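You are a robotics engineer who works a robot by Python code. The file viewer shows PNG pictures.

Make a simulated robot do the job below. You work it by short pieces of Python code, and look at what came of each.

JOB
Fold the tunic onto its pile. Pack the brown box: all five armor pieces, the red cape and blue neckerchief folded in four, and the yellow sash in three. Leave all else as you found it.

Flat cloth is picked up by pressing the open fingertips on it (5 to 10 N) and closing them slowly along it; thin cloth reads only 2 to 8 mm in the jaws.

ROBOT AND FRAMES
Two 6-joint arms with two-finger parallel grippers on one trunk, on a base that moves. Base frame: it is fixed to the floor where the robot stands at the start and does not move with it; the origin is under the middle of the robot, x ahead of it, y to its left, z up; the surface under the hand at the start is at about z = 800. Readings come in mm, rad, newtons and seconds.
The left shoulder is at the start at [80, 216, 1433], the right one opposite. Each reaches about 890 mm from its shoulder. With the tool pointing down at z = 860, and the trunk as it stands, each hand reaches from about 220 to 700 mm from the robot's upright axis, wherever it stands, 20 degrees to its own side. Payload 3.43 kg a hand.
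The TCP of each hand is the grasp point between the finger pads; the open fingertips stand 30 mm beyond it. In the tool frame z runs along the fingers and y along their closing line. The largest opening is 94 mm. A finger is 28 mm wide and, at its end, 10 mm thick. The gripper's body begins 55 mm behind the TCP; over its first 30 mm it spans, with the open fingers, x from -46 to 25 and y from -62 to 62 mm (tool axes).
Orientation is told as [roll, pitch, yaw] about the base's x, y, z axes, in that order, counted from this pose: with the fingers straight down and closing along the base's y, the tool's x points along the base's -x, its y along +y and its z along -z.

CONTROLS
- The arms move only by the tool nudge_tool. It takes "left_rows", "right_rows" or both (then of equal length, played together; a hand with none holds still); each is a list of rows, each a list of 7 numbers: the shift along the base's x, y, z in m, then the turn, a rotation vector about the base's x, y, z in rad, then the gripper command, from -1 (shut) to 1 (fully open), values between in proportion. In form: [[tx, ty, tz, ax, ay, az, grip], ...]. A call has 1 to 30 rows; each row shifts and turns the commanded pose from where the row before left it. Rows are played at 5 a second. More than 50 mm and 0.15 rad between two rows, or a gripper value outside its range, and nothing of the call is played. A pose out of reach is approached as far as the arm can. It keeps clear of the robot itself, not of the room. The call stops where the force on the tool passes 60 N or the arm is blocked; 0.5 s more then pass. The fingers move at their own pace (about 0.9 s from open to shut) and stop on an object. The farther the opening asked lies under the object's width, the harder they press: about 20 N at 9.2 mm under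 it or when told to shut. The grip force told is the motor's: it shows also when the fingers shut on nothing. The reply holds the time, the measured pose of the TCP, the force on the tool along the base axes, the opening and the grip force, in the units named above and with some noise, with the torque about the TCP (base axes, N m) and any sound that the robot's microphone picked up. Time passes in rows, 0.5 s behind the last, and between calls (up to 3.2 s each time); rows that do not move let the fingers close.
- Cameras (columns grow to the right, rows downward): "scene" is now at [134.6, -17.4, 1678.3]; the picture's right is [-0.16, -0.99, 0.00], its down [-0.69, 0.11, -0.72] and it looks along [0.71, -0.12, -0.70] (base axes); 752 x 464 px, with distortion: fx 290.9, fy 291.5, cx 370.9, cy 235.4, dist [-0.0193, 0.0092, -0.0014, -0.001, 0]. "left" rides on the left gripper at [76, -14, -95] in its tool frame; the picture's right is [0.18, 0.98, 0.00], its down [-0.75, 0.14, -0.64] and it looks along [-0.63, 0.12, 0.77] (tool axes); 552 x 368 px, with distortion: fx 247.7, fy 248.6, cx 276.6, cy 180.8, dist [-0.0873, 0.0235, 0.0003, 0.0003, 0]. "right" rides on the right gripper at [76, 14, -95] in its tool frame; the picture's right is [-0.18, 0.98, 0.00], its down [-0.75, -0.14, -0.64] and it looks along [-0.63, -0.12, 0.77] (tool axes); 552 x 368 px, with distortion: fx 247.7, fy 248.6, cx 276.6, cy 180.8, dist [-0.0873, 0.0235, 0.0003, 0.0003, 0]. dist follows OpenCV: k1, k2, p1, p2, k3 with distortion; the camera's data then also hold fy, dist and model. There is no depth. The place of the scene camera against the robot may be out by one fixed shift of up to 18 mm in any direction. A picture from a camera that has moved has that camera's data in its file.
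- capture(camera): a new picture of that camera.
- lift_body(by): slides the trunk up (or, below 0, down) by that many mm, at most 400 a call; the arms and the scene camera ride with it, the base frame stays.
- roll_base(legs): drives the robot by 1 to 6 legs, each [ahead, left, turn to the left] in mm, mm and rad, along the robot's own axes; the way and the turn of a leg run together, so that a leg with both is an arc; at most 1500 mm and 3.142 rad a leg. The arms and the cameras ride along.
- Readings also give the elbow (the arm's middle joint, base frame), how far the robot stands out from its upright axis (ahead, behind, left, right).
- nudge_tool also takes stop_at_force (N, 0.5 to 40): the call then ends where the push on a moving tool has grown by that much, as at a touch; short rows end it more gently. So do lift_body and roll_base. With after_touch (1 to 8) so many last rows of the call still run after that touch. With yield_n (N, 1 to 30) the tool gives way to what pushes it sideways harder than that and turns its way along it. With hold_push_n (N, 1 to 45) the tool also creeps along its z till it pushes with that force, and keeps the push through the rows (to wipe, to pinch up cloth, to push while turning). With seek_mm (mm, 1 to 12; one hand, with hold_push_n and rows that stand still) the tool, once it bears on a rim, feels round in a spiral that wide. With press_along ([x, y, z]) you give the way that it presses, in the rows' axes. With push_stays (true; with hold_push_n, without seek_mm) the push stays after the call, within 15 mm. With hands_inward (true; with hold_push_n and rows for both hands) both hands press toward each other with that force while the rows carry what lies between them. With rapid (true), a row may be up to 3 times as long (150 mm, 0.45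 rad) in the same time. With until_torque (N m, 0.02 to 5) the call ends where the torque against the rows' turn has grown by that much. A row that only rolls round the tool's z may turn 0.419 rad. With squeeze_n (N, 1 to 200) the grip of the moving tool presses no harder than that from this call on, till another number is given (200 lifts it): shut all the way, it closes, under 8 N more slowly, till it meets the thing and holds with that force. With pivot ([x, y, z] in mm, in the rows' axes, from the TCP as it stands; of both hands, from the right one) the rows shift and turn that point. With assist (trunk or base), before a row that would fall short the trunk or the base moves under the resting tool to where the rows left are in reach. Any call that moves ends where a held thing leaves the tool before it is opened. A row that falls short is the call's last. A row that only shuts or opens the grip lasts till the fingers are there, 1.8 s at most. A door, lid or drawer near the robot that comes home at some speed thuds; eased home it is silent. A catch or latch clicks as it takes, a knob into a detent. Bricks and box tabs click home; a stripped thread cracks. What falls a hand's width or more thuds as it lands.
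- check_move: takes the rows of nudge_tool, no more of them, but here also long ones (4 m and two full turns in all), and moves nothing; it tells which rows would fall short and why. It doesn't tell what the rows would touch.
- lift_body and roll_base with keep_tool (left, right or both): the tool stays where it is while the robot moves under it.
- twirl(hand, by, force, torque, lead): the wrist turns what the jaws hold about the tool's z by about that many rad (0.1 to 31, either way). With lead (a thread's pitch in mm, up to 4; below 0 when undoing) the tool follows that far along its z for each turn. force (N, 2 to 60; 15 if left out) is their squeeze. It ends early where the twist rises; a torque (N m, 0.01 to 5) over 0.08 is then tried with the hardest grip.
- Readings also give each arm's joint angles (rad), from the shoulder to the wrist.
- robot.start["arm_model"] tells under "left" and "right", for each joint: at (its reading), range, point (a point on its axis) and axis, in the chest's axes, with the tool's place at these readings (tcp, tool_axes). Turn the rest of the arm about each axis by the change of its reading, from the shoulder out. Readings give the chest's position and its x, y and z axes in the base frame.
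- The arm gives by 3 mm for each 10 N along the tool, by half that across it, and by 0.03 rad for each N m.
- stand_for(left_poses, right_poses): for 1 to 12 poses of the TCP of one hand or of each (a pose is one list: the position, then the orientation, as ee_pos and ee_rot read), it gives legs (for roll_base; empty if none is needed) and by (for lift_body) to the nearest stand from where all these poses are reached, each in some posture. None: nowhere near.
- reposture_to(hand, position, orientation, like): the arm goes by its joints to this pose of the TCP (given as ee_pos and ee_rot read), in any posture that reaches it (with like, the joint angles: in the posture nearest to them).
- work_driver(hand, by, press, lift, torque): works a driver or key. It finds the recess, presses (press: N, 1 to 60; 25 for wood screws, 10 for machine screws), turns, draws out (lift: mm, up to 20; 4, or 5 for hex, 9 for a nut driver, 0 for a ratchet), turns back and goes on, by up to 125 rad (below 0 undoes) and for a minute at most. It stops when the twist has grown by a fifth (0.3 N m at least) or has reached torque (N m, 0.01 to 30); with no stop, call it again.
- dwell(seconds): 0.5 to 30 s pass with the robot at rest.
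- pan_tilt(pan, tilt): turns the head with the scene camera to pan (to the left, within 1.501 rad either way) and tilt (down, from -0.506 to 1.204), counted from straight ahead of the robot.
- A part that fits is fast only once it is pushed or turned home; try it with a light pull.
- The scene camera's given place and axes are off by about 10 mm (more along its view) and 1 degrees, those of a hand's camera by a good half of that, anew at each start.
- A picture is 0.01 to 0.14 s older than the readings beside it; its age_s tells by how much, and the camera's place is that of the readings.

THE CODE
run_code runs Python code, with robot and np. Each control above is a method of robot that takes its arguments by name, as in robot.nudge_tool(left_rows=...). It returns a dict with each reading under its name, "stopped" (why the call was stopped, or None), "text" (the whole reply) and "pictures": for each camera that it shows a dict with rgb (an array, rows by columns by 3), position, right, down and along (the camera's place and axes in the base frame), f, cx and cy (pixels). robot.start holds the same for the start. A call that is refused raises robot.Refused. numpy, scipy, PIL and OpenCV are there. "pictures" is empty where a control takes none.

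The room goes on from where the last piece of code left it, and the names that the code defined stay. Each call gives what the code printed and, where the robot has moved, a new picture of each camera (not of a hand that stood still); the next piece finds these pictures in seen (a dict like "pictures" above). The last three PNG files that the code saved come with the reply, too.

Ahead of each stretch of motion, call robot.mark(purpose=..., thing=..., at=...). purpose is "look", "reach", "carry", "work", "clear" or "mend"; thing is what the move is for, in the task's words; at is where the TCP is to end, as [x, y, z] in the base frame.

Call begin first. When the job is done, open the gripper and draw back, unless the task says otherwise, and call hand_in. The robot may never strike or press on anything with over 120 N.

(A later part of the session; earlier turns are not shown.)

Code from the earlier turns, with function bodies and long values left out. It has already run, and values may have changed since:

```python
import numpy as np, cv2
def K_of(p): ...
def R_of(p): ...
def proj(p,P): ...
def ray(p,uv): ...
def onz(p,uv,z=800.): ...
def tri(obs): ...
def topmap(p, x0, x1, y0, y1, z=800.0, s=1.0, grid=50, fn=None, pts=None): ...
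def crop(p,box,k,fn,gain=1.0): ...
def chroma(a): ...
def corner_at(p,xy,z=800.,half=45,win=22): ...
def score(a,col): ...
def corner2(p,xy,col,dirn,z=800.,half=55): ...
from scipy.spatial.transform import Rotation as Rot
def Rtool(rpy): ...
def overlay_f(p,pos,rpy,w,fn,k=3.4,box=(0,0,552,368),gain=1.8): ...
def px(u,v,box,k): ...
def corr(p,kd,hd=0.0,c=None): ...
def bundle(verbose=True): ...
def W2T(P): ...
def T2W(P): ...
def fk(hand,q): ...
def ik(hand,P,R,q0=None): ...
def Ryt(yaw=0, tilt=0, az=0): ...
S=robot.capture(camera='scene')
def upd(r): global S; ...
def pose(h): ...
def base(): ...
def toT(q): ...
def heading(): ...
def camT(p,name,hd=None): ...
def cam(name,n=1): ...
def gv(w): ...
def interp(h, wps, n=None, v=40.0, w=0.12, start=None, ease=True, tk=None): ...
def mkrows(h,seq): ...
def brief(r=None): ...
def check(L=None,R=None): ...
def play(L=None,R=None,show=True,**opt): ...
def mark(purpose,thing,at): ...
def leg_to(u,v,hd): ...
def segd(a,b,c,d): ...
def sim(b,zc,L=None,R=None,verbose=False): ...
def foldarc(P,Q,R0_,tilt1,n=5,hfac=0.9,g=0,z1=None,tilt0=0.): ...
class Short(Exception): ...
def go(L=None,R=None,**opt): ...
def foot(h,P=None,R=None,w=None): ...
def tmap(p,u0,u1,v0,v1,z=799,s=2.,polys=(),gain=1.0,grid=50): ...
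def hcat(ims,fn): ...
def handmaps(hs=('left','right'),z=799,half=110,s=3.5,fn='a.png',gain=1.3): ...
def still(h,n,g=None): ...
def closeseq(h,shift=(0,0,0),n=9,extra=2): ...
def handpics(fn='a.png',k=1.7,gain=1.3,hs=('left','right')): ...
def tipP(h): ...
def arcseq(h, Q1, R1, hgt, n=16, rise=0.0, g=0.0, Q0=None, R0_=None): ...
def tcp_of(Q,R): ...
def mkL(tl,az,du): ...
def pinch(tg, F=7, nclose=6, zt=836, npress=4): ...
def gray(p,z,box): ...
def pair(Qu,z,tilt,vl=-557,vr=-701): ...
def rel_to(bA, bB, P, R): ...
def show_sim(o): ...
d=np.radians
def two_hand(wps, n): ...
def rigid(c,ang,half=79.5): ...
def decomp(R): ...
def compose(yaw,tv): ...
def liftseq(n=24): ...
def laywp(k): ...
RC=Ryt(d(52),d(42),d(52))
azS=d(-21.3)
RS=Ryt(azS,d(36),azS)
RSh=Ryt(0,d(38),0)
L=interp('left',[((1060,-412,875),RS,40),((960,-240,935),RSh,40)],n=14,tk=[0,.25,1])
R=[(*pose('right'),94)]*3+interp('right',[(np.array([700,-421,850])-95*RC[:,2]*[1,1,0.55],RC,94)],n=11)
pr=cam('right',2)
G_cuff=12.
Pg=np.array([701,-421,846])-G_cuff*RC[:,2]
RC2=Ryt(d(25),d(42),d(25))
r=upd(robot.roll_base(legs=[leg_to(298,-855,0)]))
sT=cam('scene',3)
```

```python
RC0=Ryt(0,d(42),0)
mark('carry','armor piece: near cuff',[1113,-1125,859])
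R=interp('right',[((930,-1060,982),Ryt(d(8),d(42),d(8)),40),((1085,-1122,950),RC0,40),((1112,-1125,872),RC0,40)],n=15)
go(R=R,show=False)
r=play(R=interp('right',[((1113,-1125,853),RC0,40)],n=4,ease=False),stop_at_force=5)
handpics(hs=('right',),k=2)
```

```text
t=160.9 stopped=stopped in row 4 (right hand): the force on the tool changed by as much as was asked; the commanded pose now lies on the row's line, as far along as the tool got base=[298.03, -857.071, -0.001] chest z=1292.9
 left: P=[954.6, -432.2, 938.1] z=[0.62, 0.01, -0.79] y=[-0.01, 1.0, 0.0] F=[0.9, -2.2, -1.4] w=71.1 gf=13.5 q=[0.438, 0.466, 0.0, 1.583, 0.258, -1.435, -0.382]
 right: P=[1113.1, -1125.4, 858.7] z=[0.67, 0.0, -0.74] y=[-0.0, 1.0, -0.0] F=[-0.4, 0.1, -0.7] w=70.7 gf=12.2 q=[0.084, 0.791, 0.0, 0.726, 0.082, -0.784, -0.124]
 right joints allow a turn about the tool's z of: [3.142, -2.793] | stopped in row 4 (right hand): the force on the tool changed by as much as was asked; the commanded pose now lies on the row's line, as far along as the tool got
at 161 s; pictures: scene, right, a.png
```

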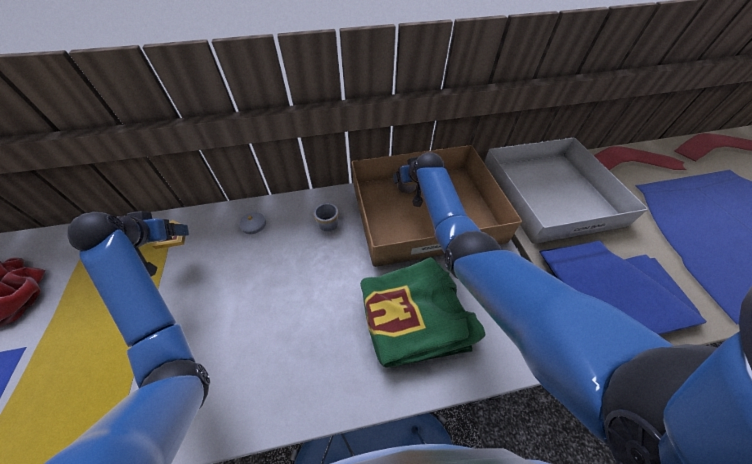

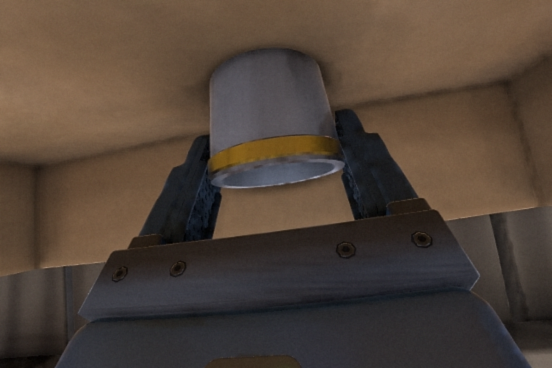

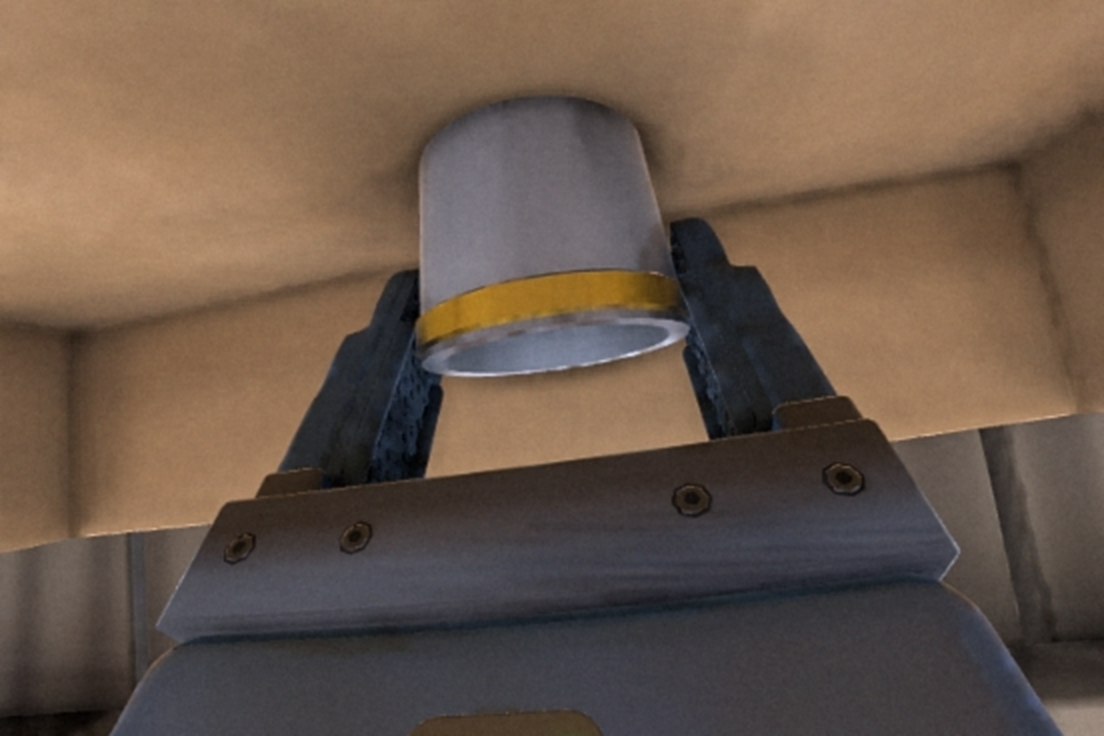

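```python
P,_=pose('right')
mark('clear','armor piece: near cuff',[1085,-1125,930])
R=[(P,RC0,80),(P,RC0,90),(P,RC0,90)]
R+=interp('right',[(P+[-25,0,45],RC0,92),((1030,-1070,965),RC0,94),((975,-900,962),Ryt(d(5),d(42),d(5)),94),((955,-842,905),Ryt(d(5),d(42),d(5)),94)],start=(P,RC0,90),n=15)
go(R=R)
pr=cam('right',2)
hcat([tmap(pr,930,1090,-920,-760,z=z,s=3.6,gain=1.4,grid=25) for z in (800,856)],'a.png')
```

```text
t=165.3 stopped=None base=[297.93, -857.077, -0.001] chest z=1293.0
 left: P=[954.9, -432.5, 938.0] z=[0.62, 0.01, -0.79] y=[-0.01, 1.0, 0.0] F=[1.8, -2.1, -0.2] w=71.1 gf=13.8 q=[0.438, 0.466, 0.0, 1.583, 0.26, -1.433, -0.382]
 right: P=[954.1, -842.0, 904.2] z=[0.66, 0.06, -0.75] y=[-0.08, 1.0, 0.0] F=[1.2, 0.8, -0.9] w=93.2 gf=0.0 q=[-0.468, 0.421, 0.0, 1.518, -0.265, -1.257, 0.379]
 right joints allow a turn about the tool's z of: [2.618, -3.316]
at 165 s; pictures: scene, right, a.png
```

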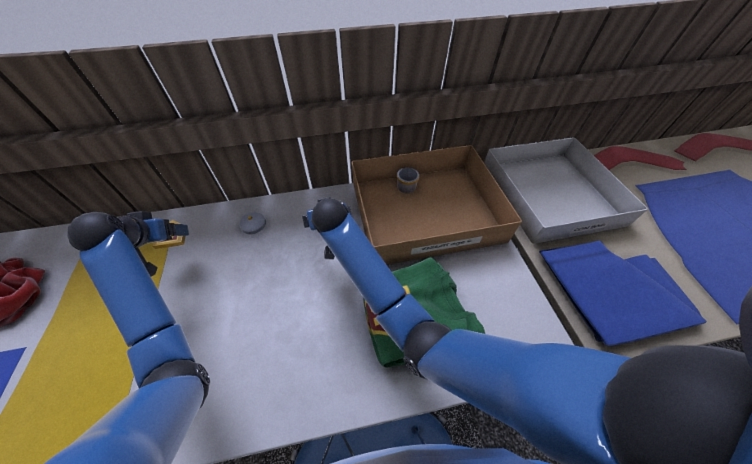

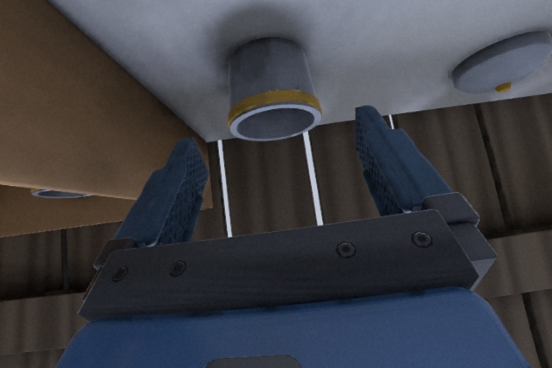

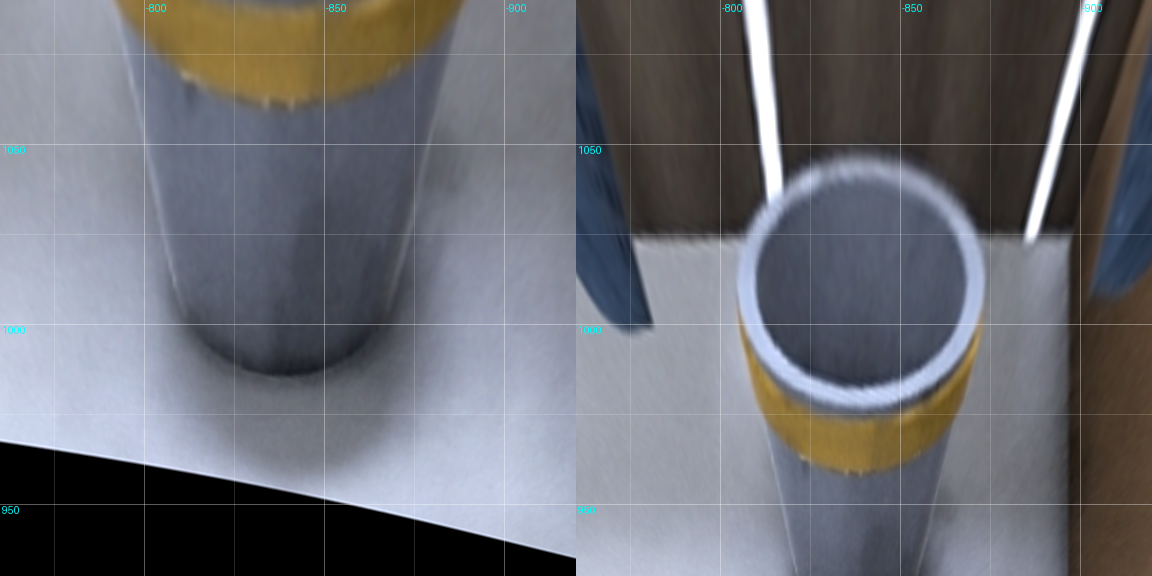

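```python
RC5=Ryt(d(5),d(42),d(5))
Pg=np.array([1015,-839,846])-G_cuff*RC5[:,2]
mark('reach','armor piece: far cuff',Pg)
go(R=interp('right',[(Pg,RC5,94)],n=5),show=False)
r=play(R=still('right',5,40),squeeze_n=14,show=False); print(S['right_width'],S['right_gripper_force'])
assert 60<S['right_width']<78
mark('carry','armor piece: far cuff',[1113,-1023,859])
R=interp('right',[(Pg+[0,0,60],RC5,40),((1030,-880,978),RC0,40),((1085,-1008,972),RC0,40),((1110,-1023,925),RC0,40),((1113,-1023,868),RC0,40)],n=17)
go(R=R,show=False)
r=play(R=interp('right',[((1113,-1023,854),RC0,40)],n=3,ease=False),stop_at_force=5)
```

```text
72.1 11.8
t=174.0 stopped=stopped in row 3 (right hand): the force on the tool changed by as much as was asked; the commanded pose now lies on the row's line, as far along as the tool got base=[298.03, -857.071, -0.001] chest z=1292.9
 left: P=[954.8, -432.3, 939.1] z=[0.62, 0.01, -0.79] y=[-0.01, 1.0, 0.0] F=[1.5, -2.5, 0.1] w=71.1 gf=13.2 q=[0.438, 0.468, 0.0, 1.587, 0.26, -1.438, -0.38]
 right: P=[1113.2, -1022.9, 859.9] z=[0.67, 0.0, -0.74] y=[-0.01, 1.0, 0.0] F=[0.2, 0.5, -0.6] w=72.1 gf=11.5 q=[-0.087, 0.791, 0.0, 0.733, -0.073, -0.794, 0.11]
 right joints allow a turn about the tool's z of: [2.793, -3.142] | stopped in row 3 (right hand): the force on the tool changed by as much as was asked; the commanded pose now lies on the row's line, as far along as the tool got
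at 174 s; pictures: scene, right
```

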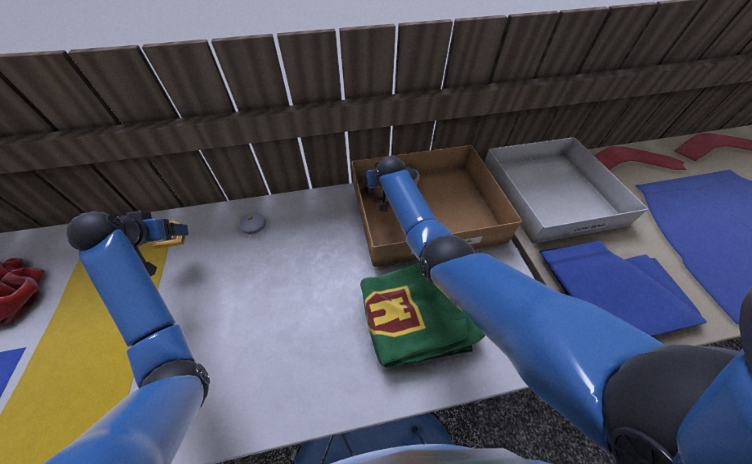

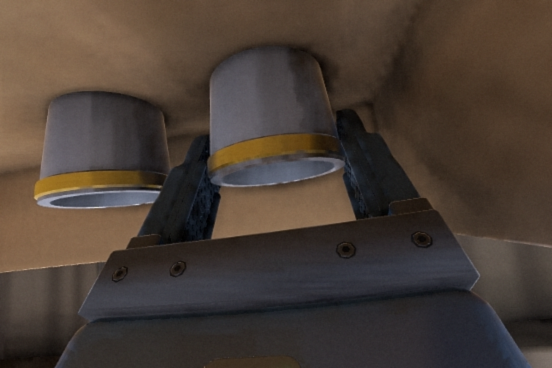

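```python
P,_=pose('right')
mark('clear','armor piece: far cuff',[880,-1170,985])
R=[(P,RC0,83)]*3
R+=interp('right',[(P+[-22,0,45],RC0,83),((1030,-1040,965),RC0,83),((880,-1170,985),Ryt(d(-5),d(42),d(-5)),83)],start=(P,RC0,83),n=12)
L=[(*pose('left'),40)]*3+interp('left',[((960,-620,965),Ryt(d(3),d(37),d(3)),40)],n=12)
show_sim(sim(base(),1293,L,R))
go(L,R,show=False)
mark('carry','armor piece: shield',[1022,-1024,839])
r=upd(robot.roll_base(legs=[leg_to(294,-945,d(-8))])); brief(r)
RS0=Ryt(0,d(36),0)
L=interp('left',[((1000,-930,972),RS0,40),((1018,-1018,950),RS0,40),((1022,-1024,905),RS0,40),((1022,-1024,850),RS0,40)],n=14)
show_sim(sim(base(),1293,L,still('right',14)))
go(L)
pl=cam('left',2); tmap(pl,900,1200,-1200,-900,z=815,s=3,gain=1.6,grid=25).save('a.png')
```

```text
err 0.0 0.0 elbow 1.58 1.78 0.72 2.09 j5 -1.55 -1.6 col 341.0 311.0 gap 430.0
t=179.2 stopped=None base=[295.206, -951.811, -0.139] chest z=1293.0
 left: P=[982.4, -803.3, 965.4] z=[0.6, -0.05, -0.8] y=[0.08, 1.0, -0.0] F=[1.0, -2.3, -1.5] w=71.1 gf=13.5 q=[0.037, 0.408, 0.0, 1.782, -0.012, -1.546, 0.019]
 right: P=[827.2, -1336.6, 985.7] z=[0.65, -0.15, -0.74] y=[0.22, 0.97, -0.0] F=[-0.3, -1.1, -0.4] w=83.0 gf=0.1 q=[0.223, 0.223, 0.0, 2.1, 0.093, -1.595, -0.101]
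err 0.0 0.0 elbow 1.01 1.78 2.11 2.11 j5 -1.56 -1.6 col 337.0 309.0 gap 323.0
t=182.5 stopped=None base=[295.281, -951.406, -0.139] chest z=1293.0
 left: P=[1022.1, -1023.4, 850.5] z=[0.59, -0.0, -0.81] y=[0.0, 1.0, -0.0] F=[0.0, -1.3, 0.4] w=71.1 gf=13.2 q=[-0.37, 0.653, 0.0, 1.0, -0.323, -1.108, 0.572]
 right: P=[827.7, -1336.2, 986.3] z=[0.65, -0.15, -0.74] y=[0.22, 0.97, 0.0] F=[1.1, -0.7, -1.3] w=83.0 gf=0.2 q=[0.223, 0.225, 0.0, 2.101, 0.091, -1.599, -0.099]
 left joints allow a turn about the tool's z of: [3.491, -2.443]
at 182 s; pictures: scene, right, left, a.png
```

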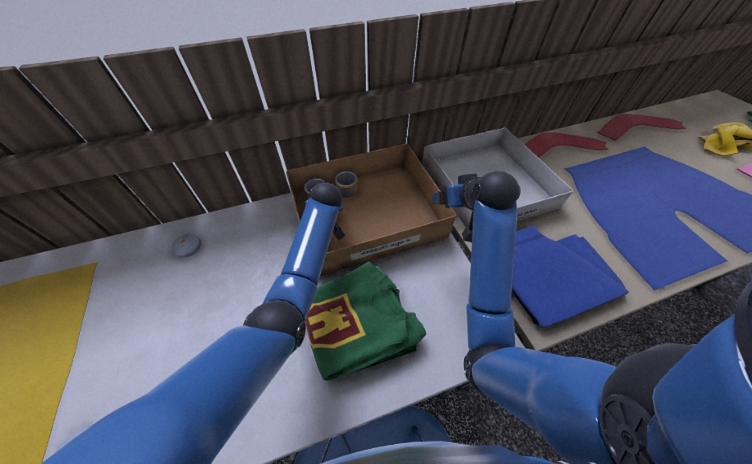

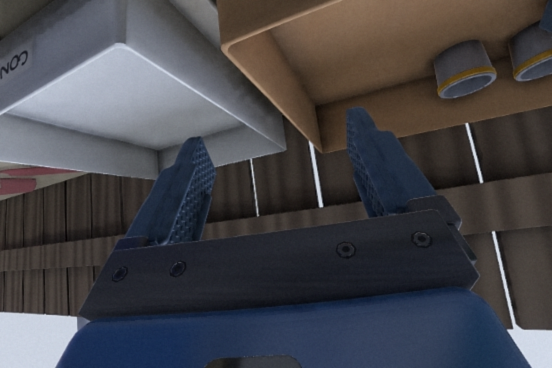

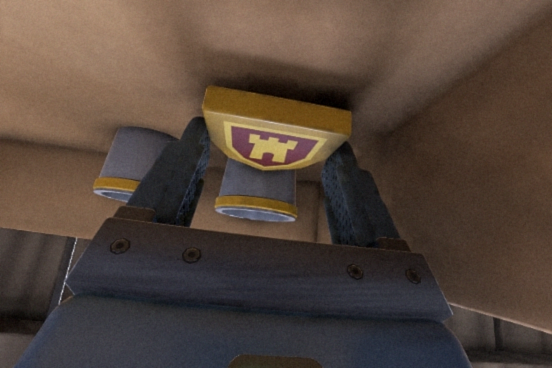

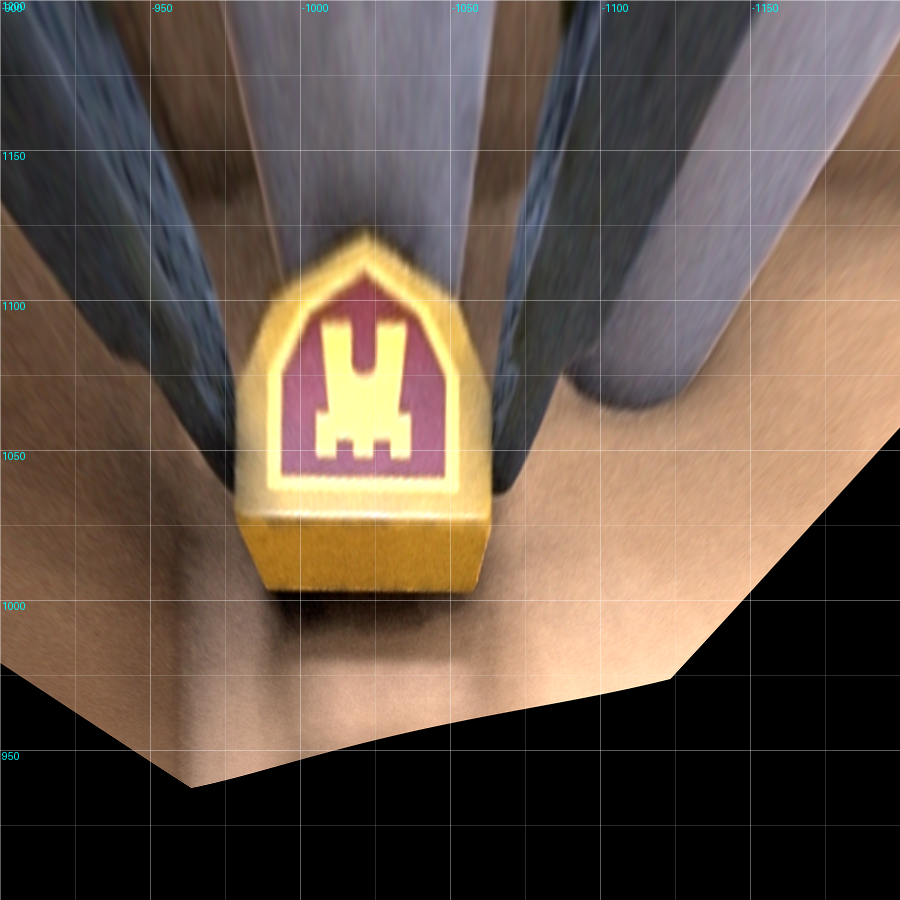

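```python
r=play(interp('left',[((1023,-1023.5,836),RS0,40)],n=3,ease=False),stop_at_force=5,show=False); print(r['stopped'],pose('left')[0])
P,_=pose('left')
RD=Ryt(d(10),d(12),d(10))
mark('reach','armor piece: far shoulder dome',[1053,-605,836])
L=[(P,RS0,84)]*3+interp('left',[(P+[-6,0,55],RS0,84),((1005,-990,965),Ryt(0,d(32),0),88),((1020,-800,950),Ryt(d(5),d(22),d(5)),94),((1045,-606,880),RD,94)],start=(P,RS0,84),n=18)
go(L)
pl=cam('left',2)
hcat([tmap(pl,980,1140,-685,-525,z=z,s=3.6,gain=1.6,grid=25,polys=foot('left')) for z in (803,812,832)],'a.png')
sT=cam('scene',2); tmap(sT,780,1220,-1420,-500,z=812,s=1.6,gain=1.5).save('b.png')
```

```text
stopped in row 3 (left hand): the force on the tool changed by as much as was asked; the commanded pose now lies on the row's line, as far along as the tool got [ 1023.64879597 -1024.06067325   840.        ]
t=188.4 stopped=None base=[295.281, -951.406, -0.139] chest z=1292.9
 left: P=[1044.1, -605.5, 880.3] z=[0.21, 0.04, -0.98] y=[-0.17, 0.99, 0.0] F=[-0.3, -1.9, 0.7] w=92.1 gf=0.1 q=[0.358, 0.827, 0.0, 0.88, 0.01, -1.492, -0.049]
 right: P=[828.0, -1336.1, 987.0] z=[0.65, -0.15, -0.74] y=[0.22, 0.97, -0.0] F=[0.1, 0.2, 1.5] w=83.0 gf=0.0 q=[0.223, 0.227, 0.0, 2.101, 0.091, -1.6, -0.099]
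 left joints allow a turn about the tool's z of: [2.967, -2.967]
at 188 s; pictures: scene, left, a.png, b.png
```

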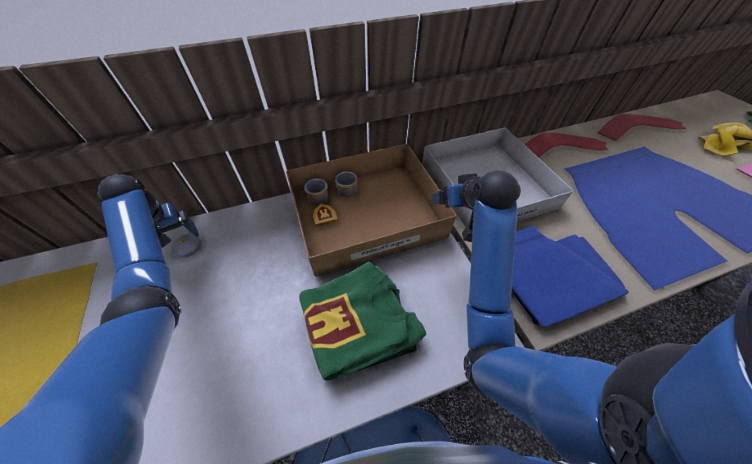

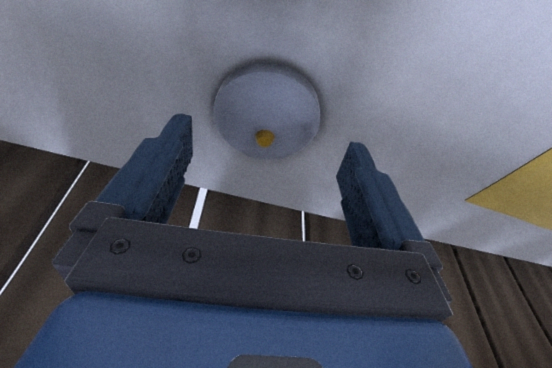

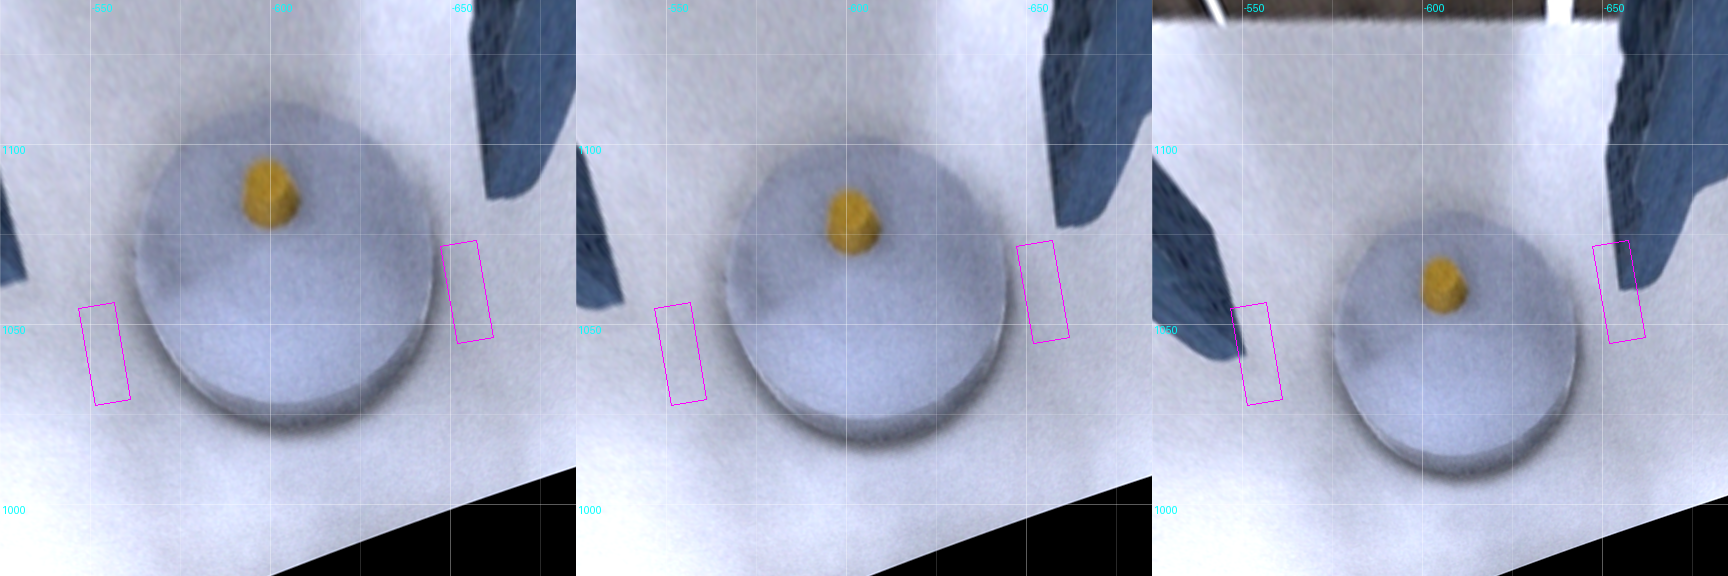

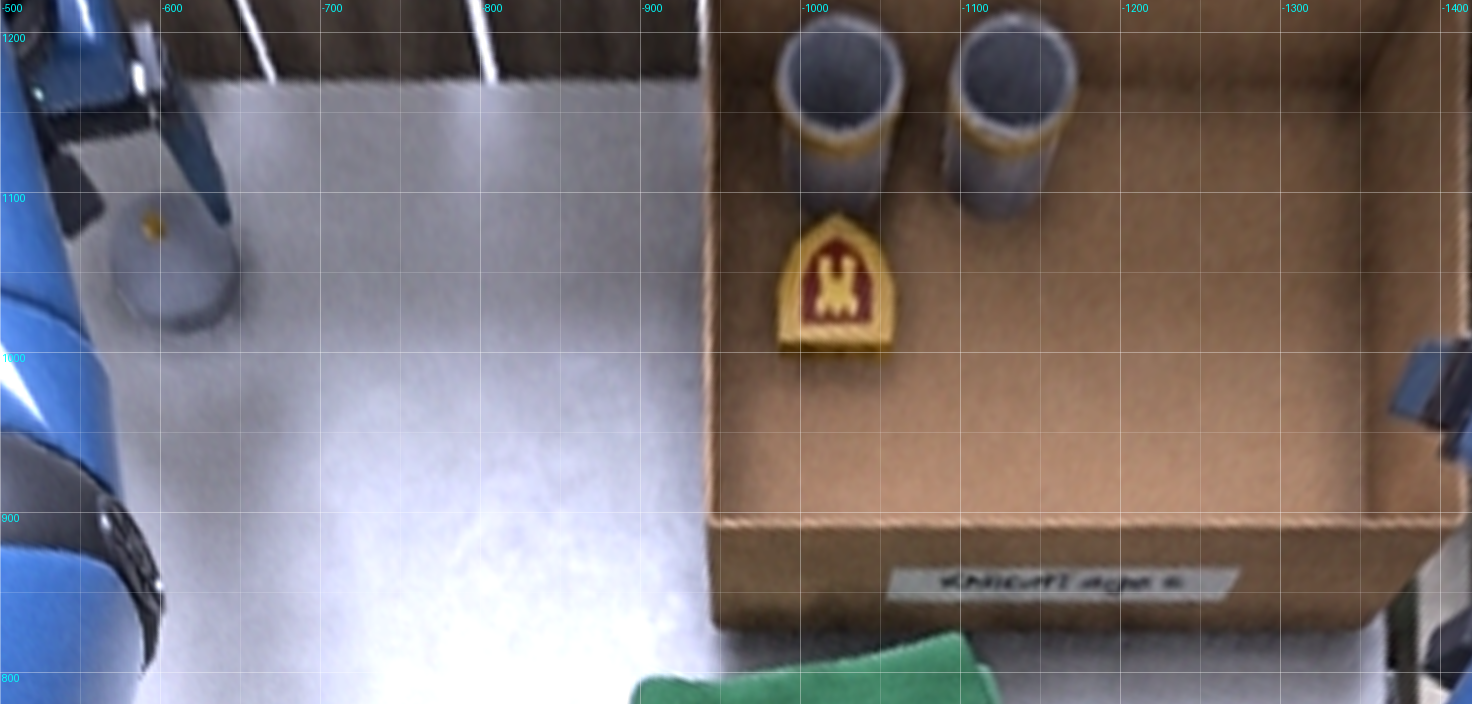

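```python
go(interp('left',[((1056,-606.3,855),RD,94),((1057,-606.4,835.2),RD,94)],n=5),show=False)
r=play(still('left',5,45),squeeze_n=14)
assert 70<S['left_width']<84
mark('carry','armor piece: far shoulder dome',[958,-1022,838])
RDp=Ryt(0,d(4),0)
L=interp('left',[((1052,-612,875),RD,45),((1000,-790,955),Ryt(d(2),d(14),d(-5)),45),((962,-985,952),Ryt(0,d(9),d(-15)),45),((958,-1022,905),RDp,45)],n=18)
show_sim(sim(base(),1293,L))
go(L)
pl=cam('left',2); tmap(pl,820,1120,-1170,-900,z=812,s=3,gain=1.6,grid=25).save('a.png')
```

```text
t=192.5 stopped=None base=[295.281, -951.406, -0.139] chest z=1292.9
 left: P=[1057.1, -606.9, 835.1] z=[0.2, 0.04, -0.98] y=[-0.18, 0.98, 0.0] F=[0.1, -0.9, -0.3] w=78.2 gf=11.1 q=[0.349, 0.939, 0.0, 0.518, 0.002, -1.253, -0.031]
 right: P=[827.9, -1336.2, 987.0] z=[0.65, -0.15, -0.74] y=[0.22, 0.97, -0.0] F=[-0.2, 0.8, -0.4] w=83.0 gf=0.1 q=[0.223, 0.227, 0.0, 2.101, 0.091, -1.6, -0.099]
 left joints allow a turn about the tool's z of: [2.967, -2.967]
err 0.0 elbow 0.64 1.43 j5 -1.88 col 371.0
t=196.6 stopped=None base=[295.281, -951.406, -0.139] chest z=1293.0
 left: P=[958.0, -1022.4, 905.4] z=[0.07, -0.0, -1.0] y=[0.0, 1.0, -0.0] F=[-0.4, -2.0, -0.3] w=78.2 gf=12.0 q=[-0.335, 0.808, 0.0, 1.007, -0.031, -1.745, 0.466]
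 right: P=[827.9, -1336.2, 987.0] z=[0.65, -0.15, -0.74] y=[0.22, 0.97, -0.0] F=[-0.2, 1.0, -0.7] w=83.0 gf=0.0 q=[0.223, 0.227, 0.0, 2.101, 0.091, -1.6, -0.099]
 left joints allow a turn about the tool's z of: [3.316, -2.443]
at 197 s; pictures: scene, left, a.png
```

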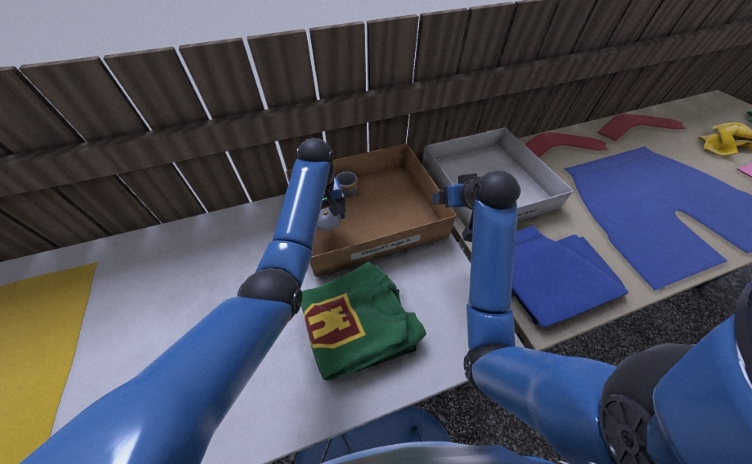

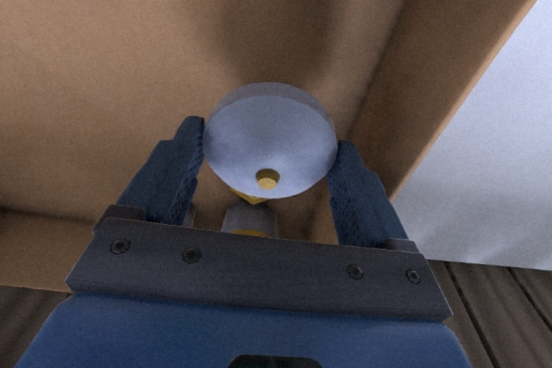

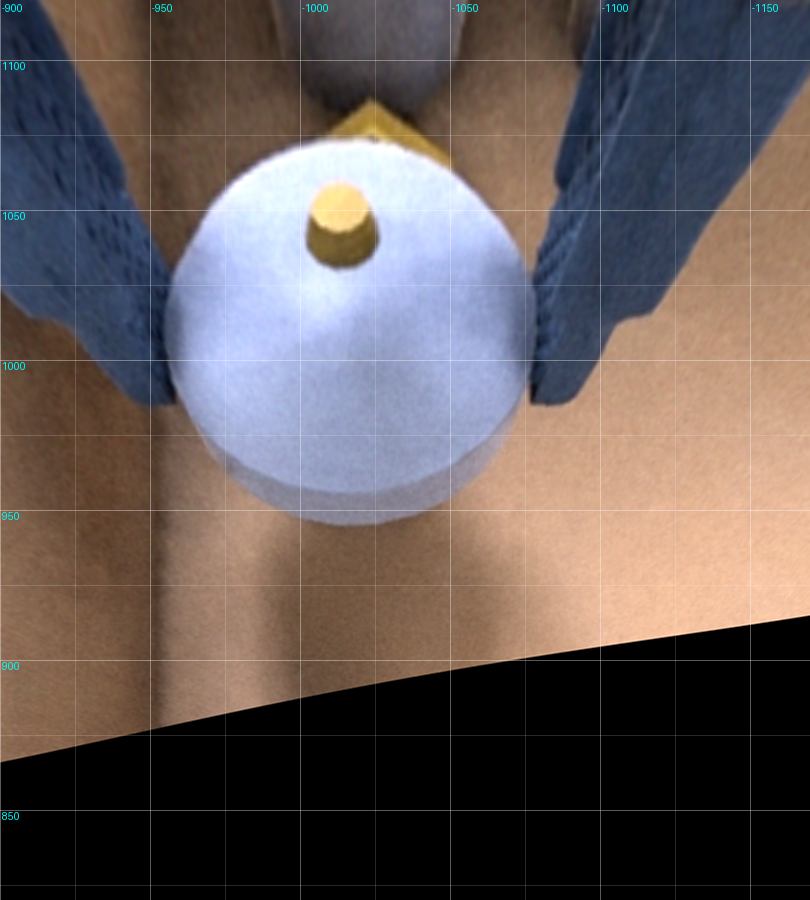

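```python
go(interp('left',[((958,-1022,853),RDp,45)],n=3),show=False)
r=play(interp('left',[((958,-1022,837),RDp,45)],n=3,ease=False),stop_at_force=5,show=False); print(r['stopped'],pose('left')[0])
P,_=pose('left'); assert P[2]<850
mark('reach','armor piece: near shoulder dome',[604,-420,834])
RN=Ryt(d(20))
L=[(P,RDp,90)]*3+interp('left',[(P+[0,0,60],RDp,90),((935,-985,955),Ryt(0,d(12),d(-15)),90),((800,-680,945),Ryt(d(10),d(22),d(10)),94),((640,-450,890),Ryt(d(18),d(10),d(50)),94),((604,-420,864),RN,94)],start=(P,RDp,90),n=24)
show_sim(sim(base(),1293,L))
go(L)
pl=cam('left',2)
hcat([tmap(pl,520,680,-500,-340,z=z,s=3.6,gain=1.3,grid=25,polys=foot('left')) for z in (812,)],'a.png')
sT=cam('scene',2); tmap(sT,780,1220,-1420,-700,z=812,s=1.6,gain=1.5).save('b.png')
```

```text
stopped in row 3 (left hand): the force on the tool changed by as much as was asked; the commanded pose now lies on the row's line, as far along as the tool got [  957.80705652 -1022.00510884   840.2       ]
err 18.3 elbow 0.82 2.28 j5 -2.01 col 278.0
Traceback (most recent call last):
  File "code62", line 9, in <module>
    go(L)
    ~~^^^
  File "code16", line 9, in go
    if 'short' in t or 'meet' in t: raise Short(t)
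                                    ^^^^^^^^^^^^^^
Short: left hand would fall short: row 19, 21, 25, 26, 27 (row 19: joint 5 at its end (1 is at the shoulder); short by 37.0 mm and 0.035 rad; the last pose is in reach with the trunk moved by 50.0 mm; with assist the robot looks for a place from which the rows are in reach)
at 199 s; pictures: scene, left
```

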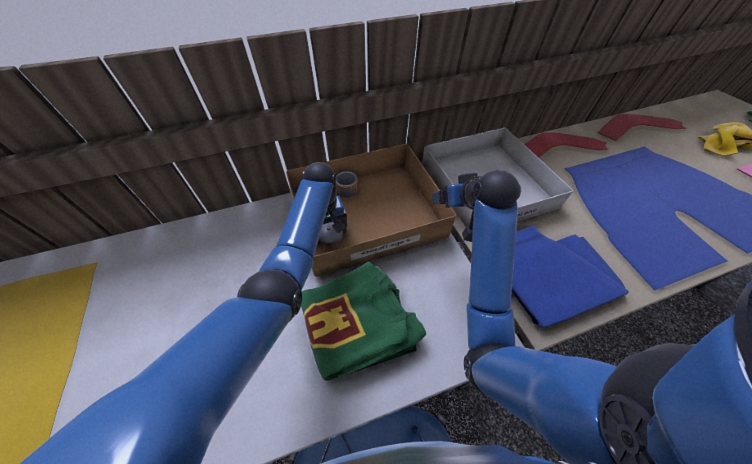

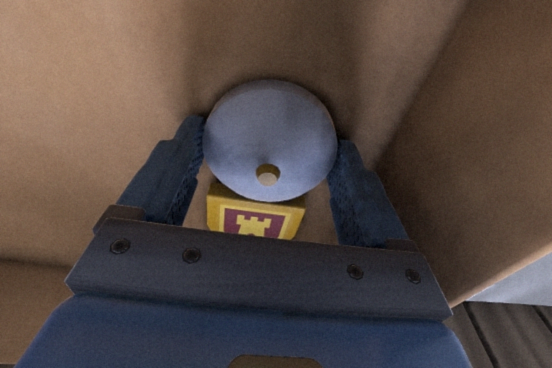

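```python
P,_=pose('left')
mark('clear','armor piece: far shoulder dome',P+[0,0,110])
go([(P,RDp,90)]*3+interp('left',[(P+[0,0,40],RDp,90)],start=(P,RDp,90),n=3),show=False)
r=upd(robot.lift_body(by=70))
mark('reach','armor piece: near shoulder dome',[604,-420,834])
L=interp('left',[((900,-900,955),Ryt(d(3),d(5),0),92),((660,-490,900),Ryt(d(17),d(4),d(50)),94),((604,-420,868),RN,94)],n=19)
go(L)
pl=cam('left',2)
hcat([tmap(pl,520,680,-500,-340,z=z,s=3.6,gain=1.3,grid=25,polys=foot('left')) for z in (812,)],'a.png')
sT=cam('scene',2); tmap(sT,780,1220,-1420,-700,z=812,s=1.6,gain=1.5).save('b.png')
```

```text
Traceback (most recent call last):
  File "code63", line 8, in <module>
    go(L)
    ~~^^^
  File "code16", line 9, in go
    if 'short' in t or 'meet' in t: raise Short(t)
                                    ^^^^^^^^^^^^^^
Short: left hand would fall short: row 7, 8, 10 (row 7: joint 5 at its end (1 is at the shoulder); short by 21.0 mm and 0.017 rad; another posture of the arm reaches the last pose; with assist the robot looks for a place from which the rows are in reach)
at 202 s; pictures: scene, right, left
```

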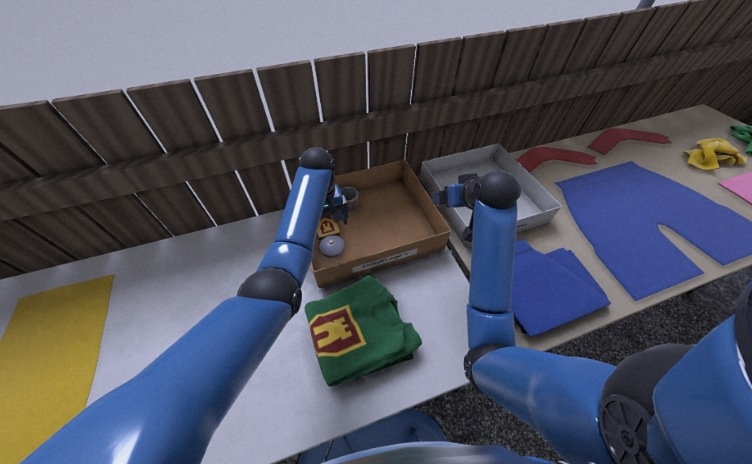

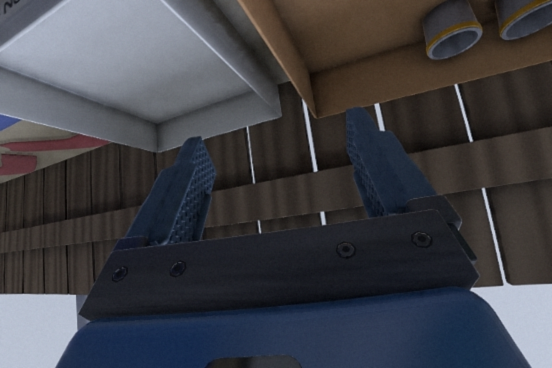

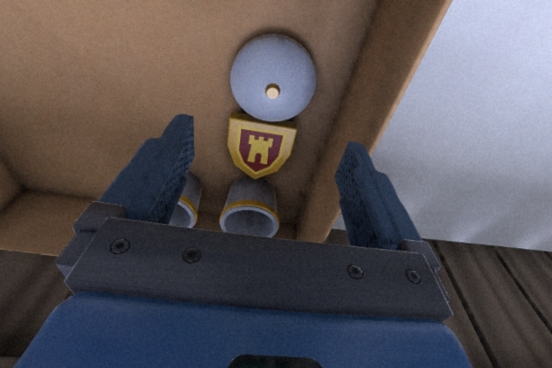

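```python
def j5free(h,P,R,b=None,zc=None):
    b=base() if b is None else b; zc=S['chest position'][2] if zc is None else zc
    Rb=Rot.from_euler('z',b[2]).as_matrix(); sh=np.array([b[0],b[1],zc])+Rb@np.array([79.7,215.7 if h=='left' else -215.7,-1.8])
    w=np.array(P)-205*R[:,2]-sh; r=np.hypot(w[0],w[1]); D=np.linalg.norm(w); az=np.arctan2(w[1],w[0])
    D=min(D,683.); ang=np.arctan2(w[2],r)+np.arccos(np.clip((D*D+319.7**2-364**2)/(2*D*319.7),-1,1))+0.117
    f=np.array([np.cos(ang)*np.cos(az),np.cos(ang)*np.sin(az),np.sin(ang)])
    return np.arccos(np.clip(f@R[:,2],-1,1)),az,np.linalg.norm(w)
print(j5free('left',*pose('left')),S['left_joint angles'],j5free('right',*pose('right')),S['right_joint angles'])
def lean(h,seq,lim=1.95,b=None,zc=None):
    need=[];azs=[]
    def app(P,R,t,az):
        Q=np.array(P)+22*R[:,2]; R2=Rot.from_rotvec(np.array([np.sin(az),-np.cos(az),0])*t).as_matrix()@R; return Q-22*R2[:,2],R2
    for P,R,g in seq:
        t=0.; az=j5free(h,P,R,b,zc)[1]
        while j5free(h,*app(P,R,t,az),b,zc)[0]>lim and t<1.4: t+=0.01
        need.append(t); azs.append(az)
    need=np.array(need); n=len(need); env=np.array([max(need[j]-0.05*abs(i-j) for j in range(n)) for i in range(n)]).clip(0)
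    return [(*app(P,R,t,az),g) for (P,R,g),t,az in zip(seq,env,azs)]
L=lean('left',interp('left',[((900,-900,950),Ryt(d(3),d(5),0),92),((660,-490,895),Ryt(d(17),d(4),d(50)),94),((604,-420,868),RN,94)],n=19))
go(L)
pl=cam('left',2)
hcat([tmap(pl,520,680,-500,-340,z=z,s=3.6,gain=1.3,grid=25,polys=foot('left')) for z in (812,)],'a.png')
sT=cam('scene',2); tmap(sT,780,1220,-1420,-700,z=812,s=1.6,gain=1.5).save('b.png')
```

```text
(np.float64(1.6880381932944593), np.float64(-0.4682804202425808), np.float64(640.3426660894706)) [-0.333, 0.81, 0.0, 0.925, -0.031, -1.679, 0.468] (np.float64(1.6072745776576733), np.float64(-0.35432951492300413), np.float64(402.41914218566643)) [0.223, 0.229, 0.0, 2.103, 0.091, -1.602, -0.099]
t=206.4 stopped=None base=[295.281, -951.406, -0.139] chest z=1362.5
 left: P=[604.0, -419.9, 868.7] z=[0.01, 0.0, -1.0] y=[-0.34, 0.94, -0.0] F=[0.7, -2.1, -0.4] w=93.2 gf=0.1 q=[1.162, 0.089, 0.0, 1.815, 0.007, -1.901, -0.674]
 right: P=[827.7, -1336.4, 1057.8] z=[0.65, -0.15, -0.74] y=[0.22, 0.97, 0.0] F=[1.0, -0.5, 0.0] w=83.0 gf=0.1 q=[0.223, 0.229, 0.0, 2.103, 0.093, -1.604, -0.099]
 left joints allow a turn about the tool's z of: [2.269, -3.665]
at 206 s; pictures: scene, left, a.png, b.png
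```

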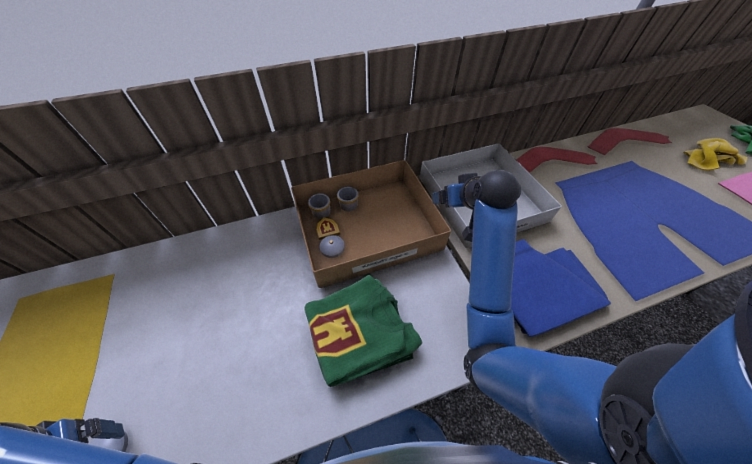

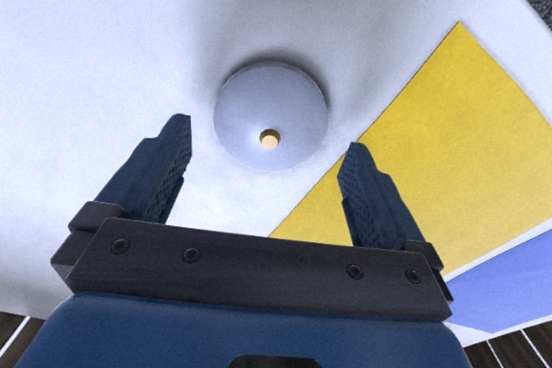

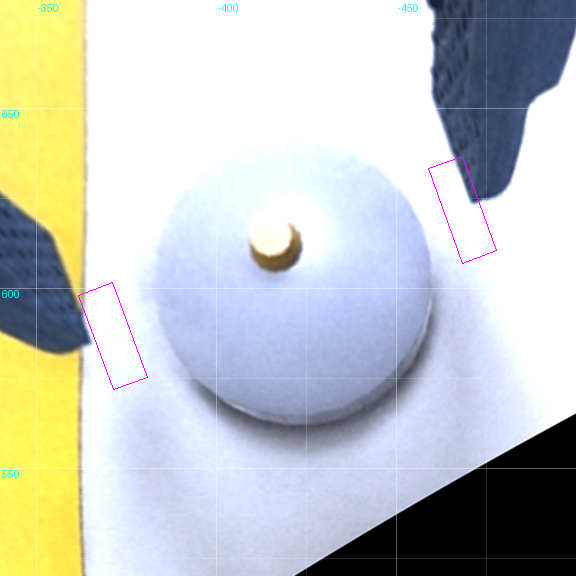

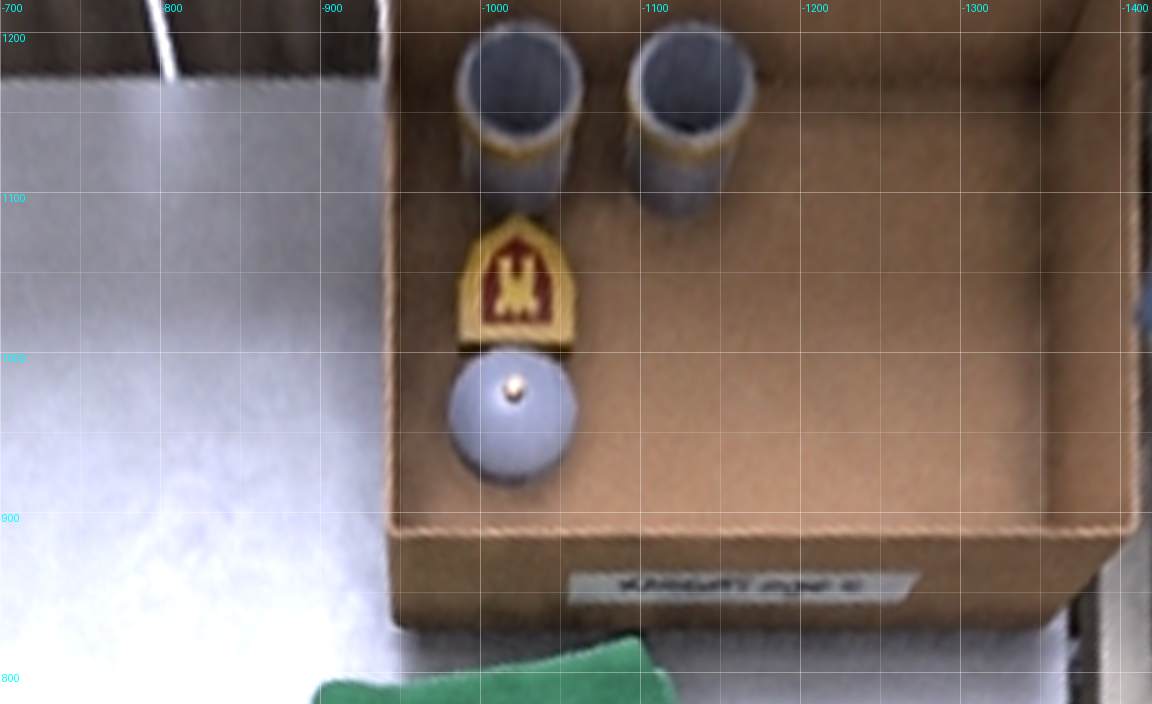

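```python
go(interp('left',[((602,-421,833.5),RN,94)],n=4),show=False)
r=play(still('left',5,45),squeeze_n=14,show=False); print(S['left_width'],S['left_gripper_force'])
assert 70<S['left_width']<84
mark('carry','armor piece: near shoulder dome',[879,-1022,838])
L=lean('left',interp('left',[((606,-428,870),RN,45),((800,-760,950),Ryt(d(5)),45),((880,-990,955),Ryt(0),45),((886,-1022,925),Ryt(0),45),((885,-1022,885),Ryt(0),45)],n=24))
go(L)
pl=cam('left',2); tmap(pl,780,1020,-1150,-900,z=812,s=3,gain=1.6,grid=25).save('a.png')
```

```text
78.9 13.2
t=215.1 stopped=None base=[295.281, -951.406, -0.139] chest z=1362.5
 left: P=[885.6, -1021.8, 885.0] z=[0.0, -0.0, -1.0] y=[-0.0, 1.0, -0.0] F=[-0.5, -0.2, 0.1] w=78.9 gf=13.8 q=[-0.38, 0.597, 0.0, 1.11, 0.002, -1.705, 0.522]
 right: P=[827.8, -1336.7, 1057.6] z=[0.65, -0.15, -0.74] y=[0.22, 0.97, 0.0] F=[0.9, 1.0, 0.8] w=83.0 gf=0.0 q=[0.223, 0.229, 0.0, 2.103, 0.091, -1.604, -0.099]
 left joints allow a turn about the tool's z of: [3.491, -2.443]
at 215 s; pictures: scene, left, a.png
```

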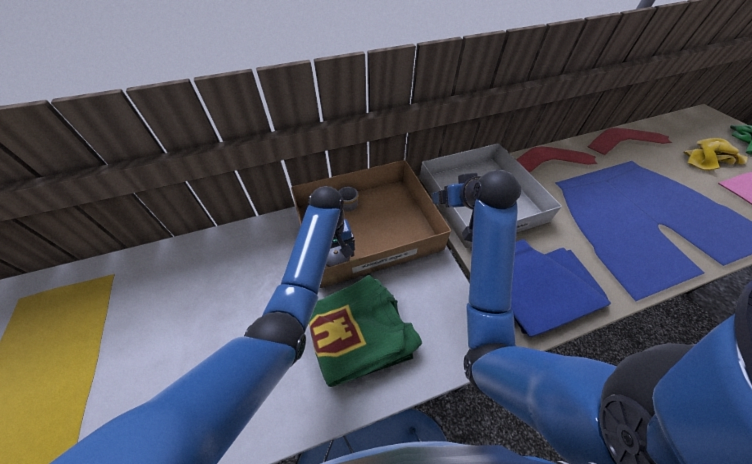

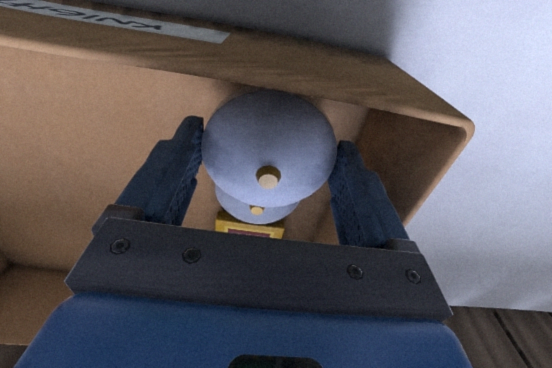

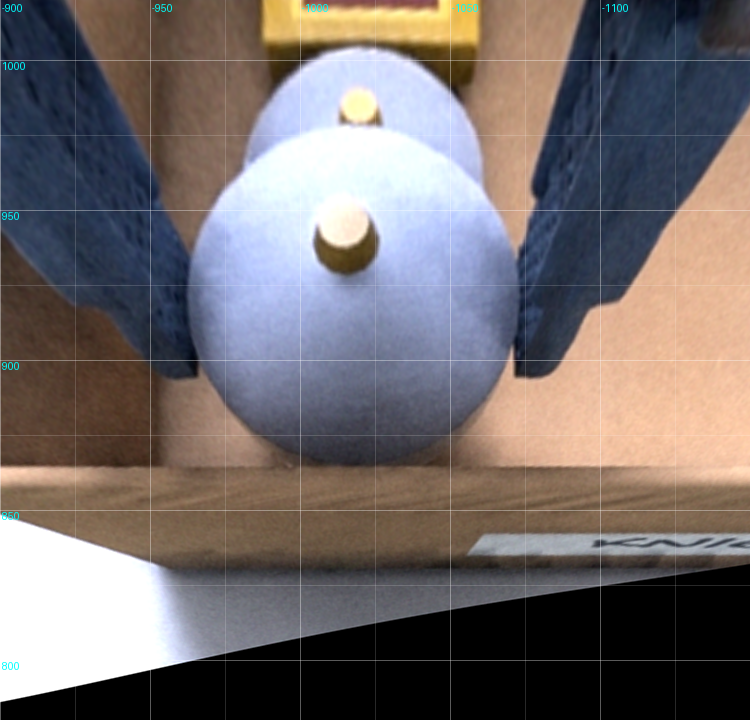

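```python
go(interp('left',[((881,-1022,862),Ryt(0),45),((880.5,-1022,846),Ryt(0),45)],n=3),show=False)
r=play(interp('left',[((880.5,-1022,834),Ryt(0),45)],n=3,ease=False),stop_at_force=5,show=False); print(r['stopped'],pose('left')[0])
P,_=pose('left'); assert P[2]<843
mark('clear','armor piece: near shoulder dome',[860,-900,985])
L=[(P,Ryt(0),90)]*3+lean('left',interp('left',[(P+[2,0,70],Ryt(0),90),((880,-1005,955),Ryt(0,d(5),0),80),((790,-790,985),Ryt(d(-8),d(20),d(-8)),50)],start=(P,Ryt(0),90),n=13))
R=still('right',3)+lean('right',interp('right',[((740,-1300,1000),Ryt(d(-8),d(28),d(-8)),50)],n=13))
go(L,R)
sT=cam('scene',4); S_box1=sT
tmap(sT,520,1220,-1420,-800,z=812,s=1.4,gain=1.4).save('b.png')
tmap(sT,500,850,-1230,-850,z=855,s=2.4,gain=1.4,polys=[[[568,-914],[755,-914],[768,-1132],[572,-1135],[568,-914]]]).save('a.png')
```

```text
stopped in row 3 (left hand): the force on the tool changed by as much as was asked; the commanded pose now lies on the row's line, as far along as the tool got [  880.66378411 -1021.9307948    843.6       ]
Traceback (most recent call last):
  File "code66", line 4, in <module>
    P,_=pose('left'); assert P[2]<843
                             ^^^^^^^^
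AssertionError
at 217 s; pictures: scene, left
```

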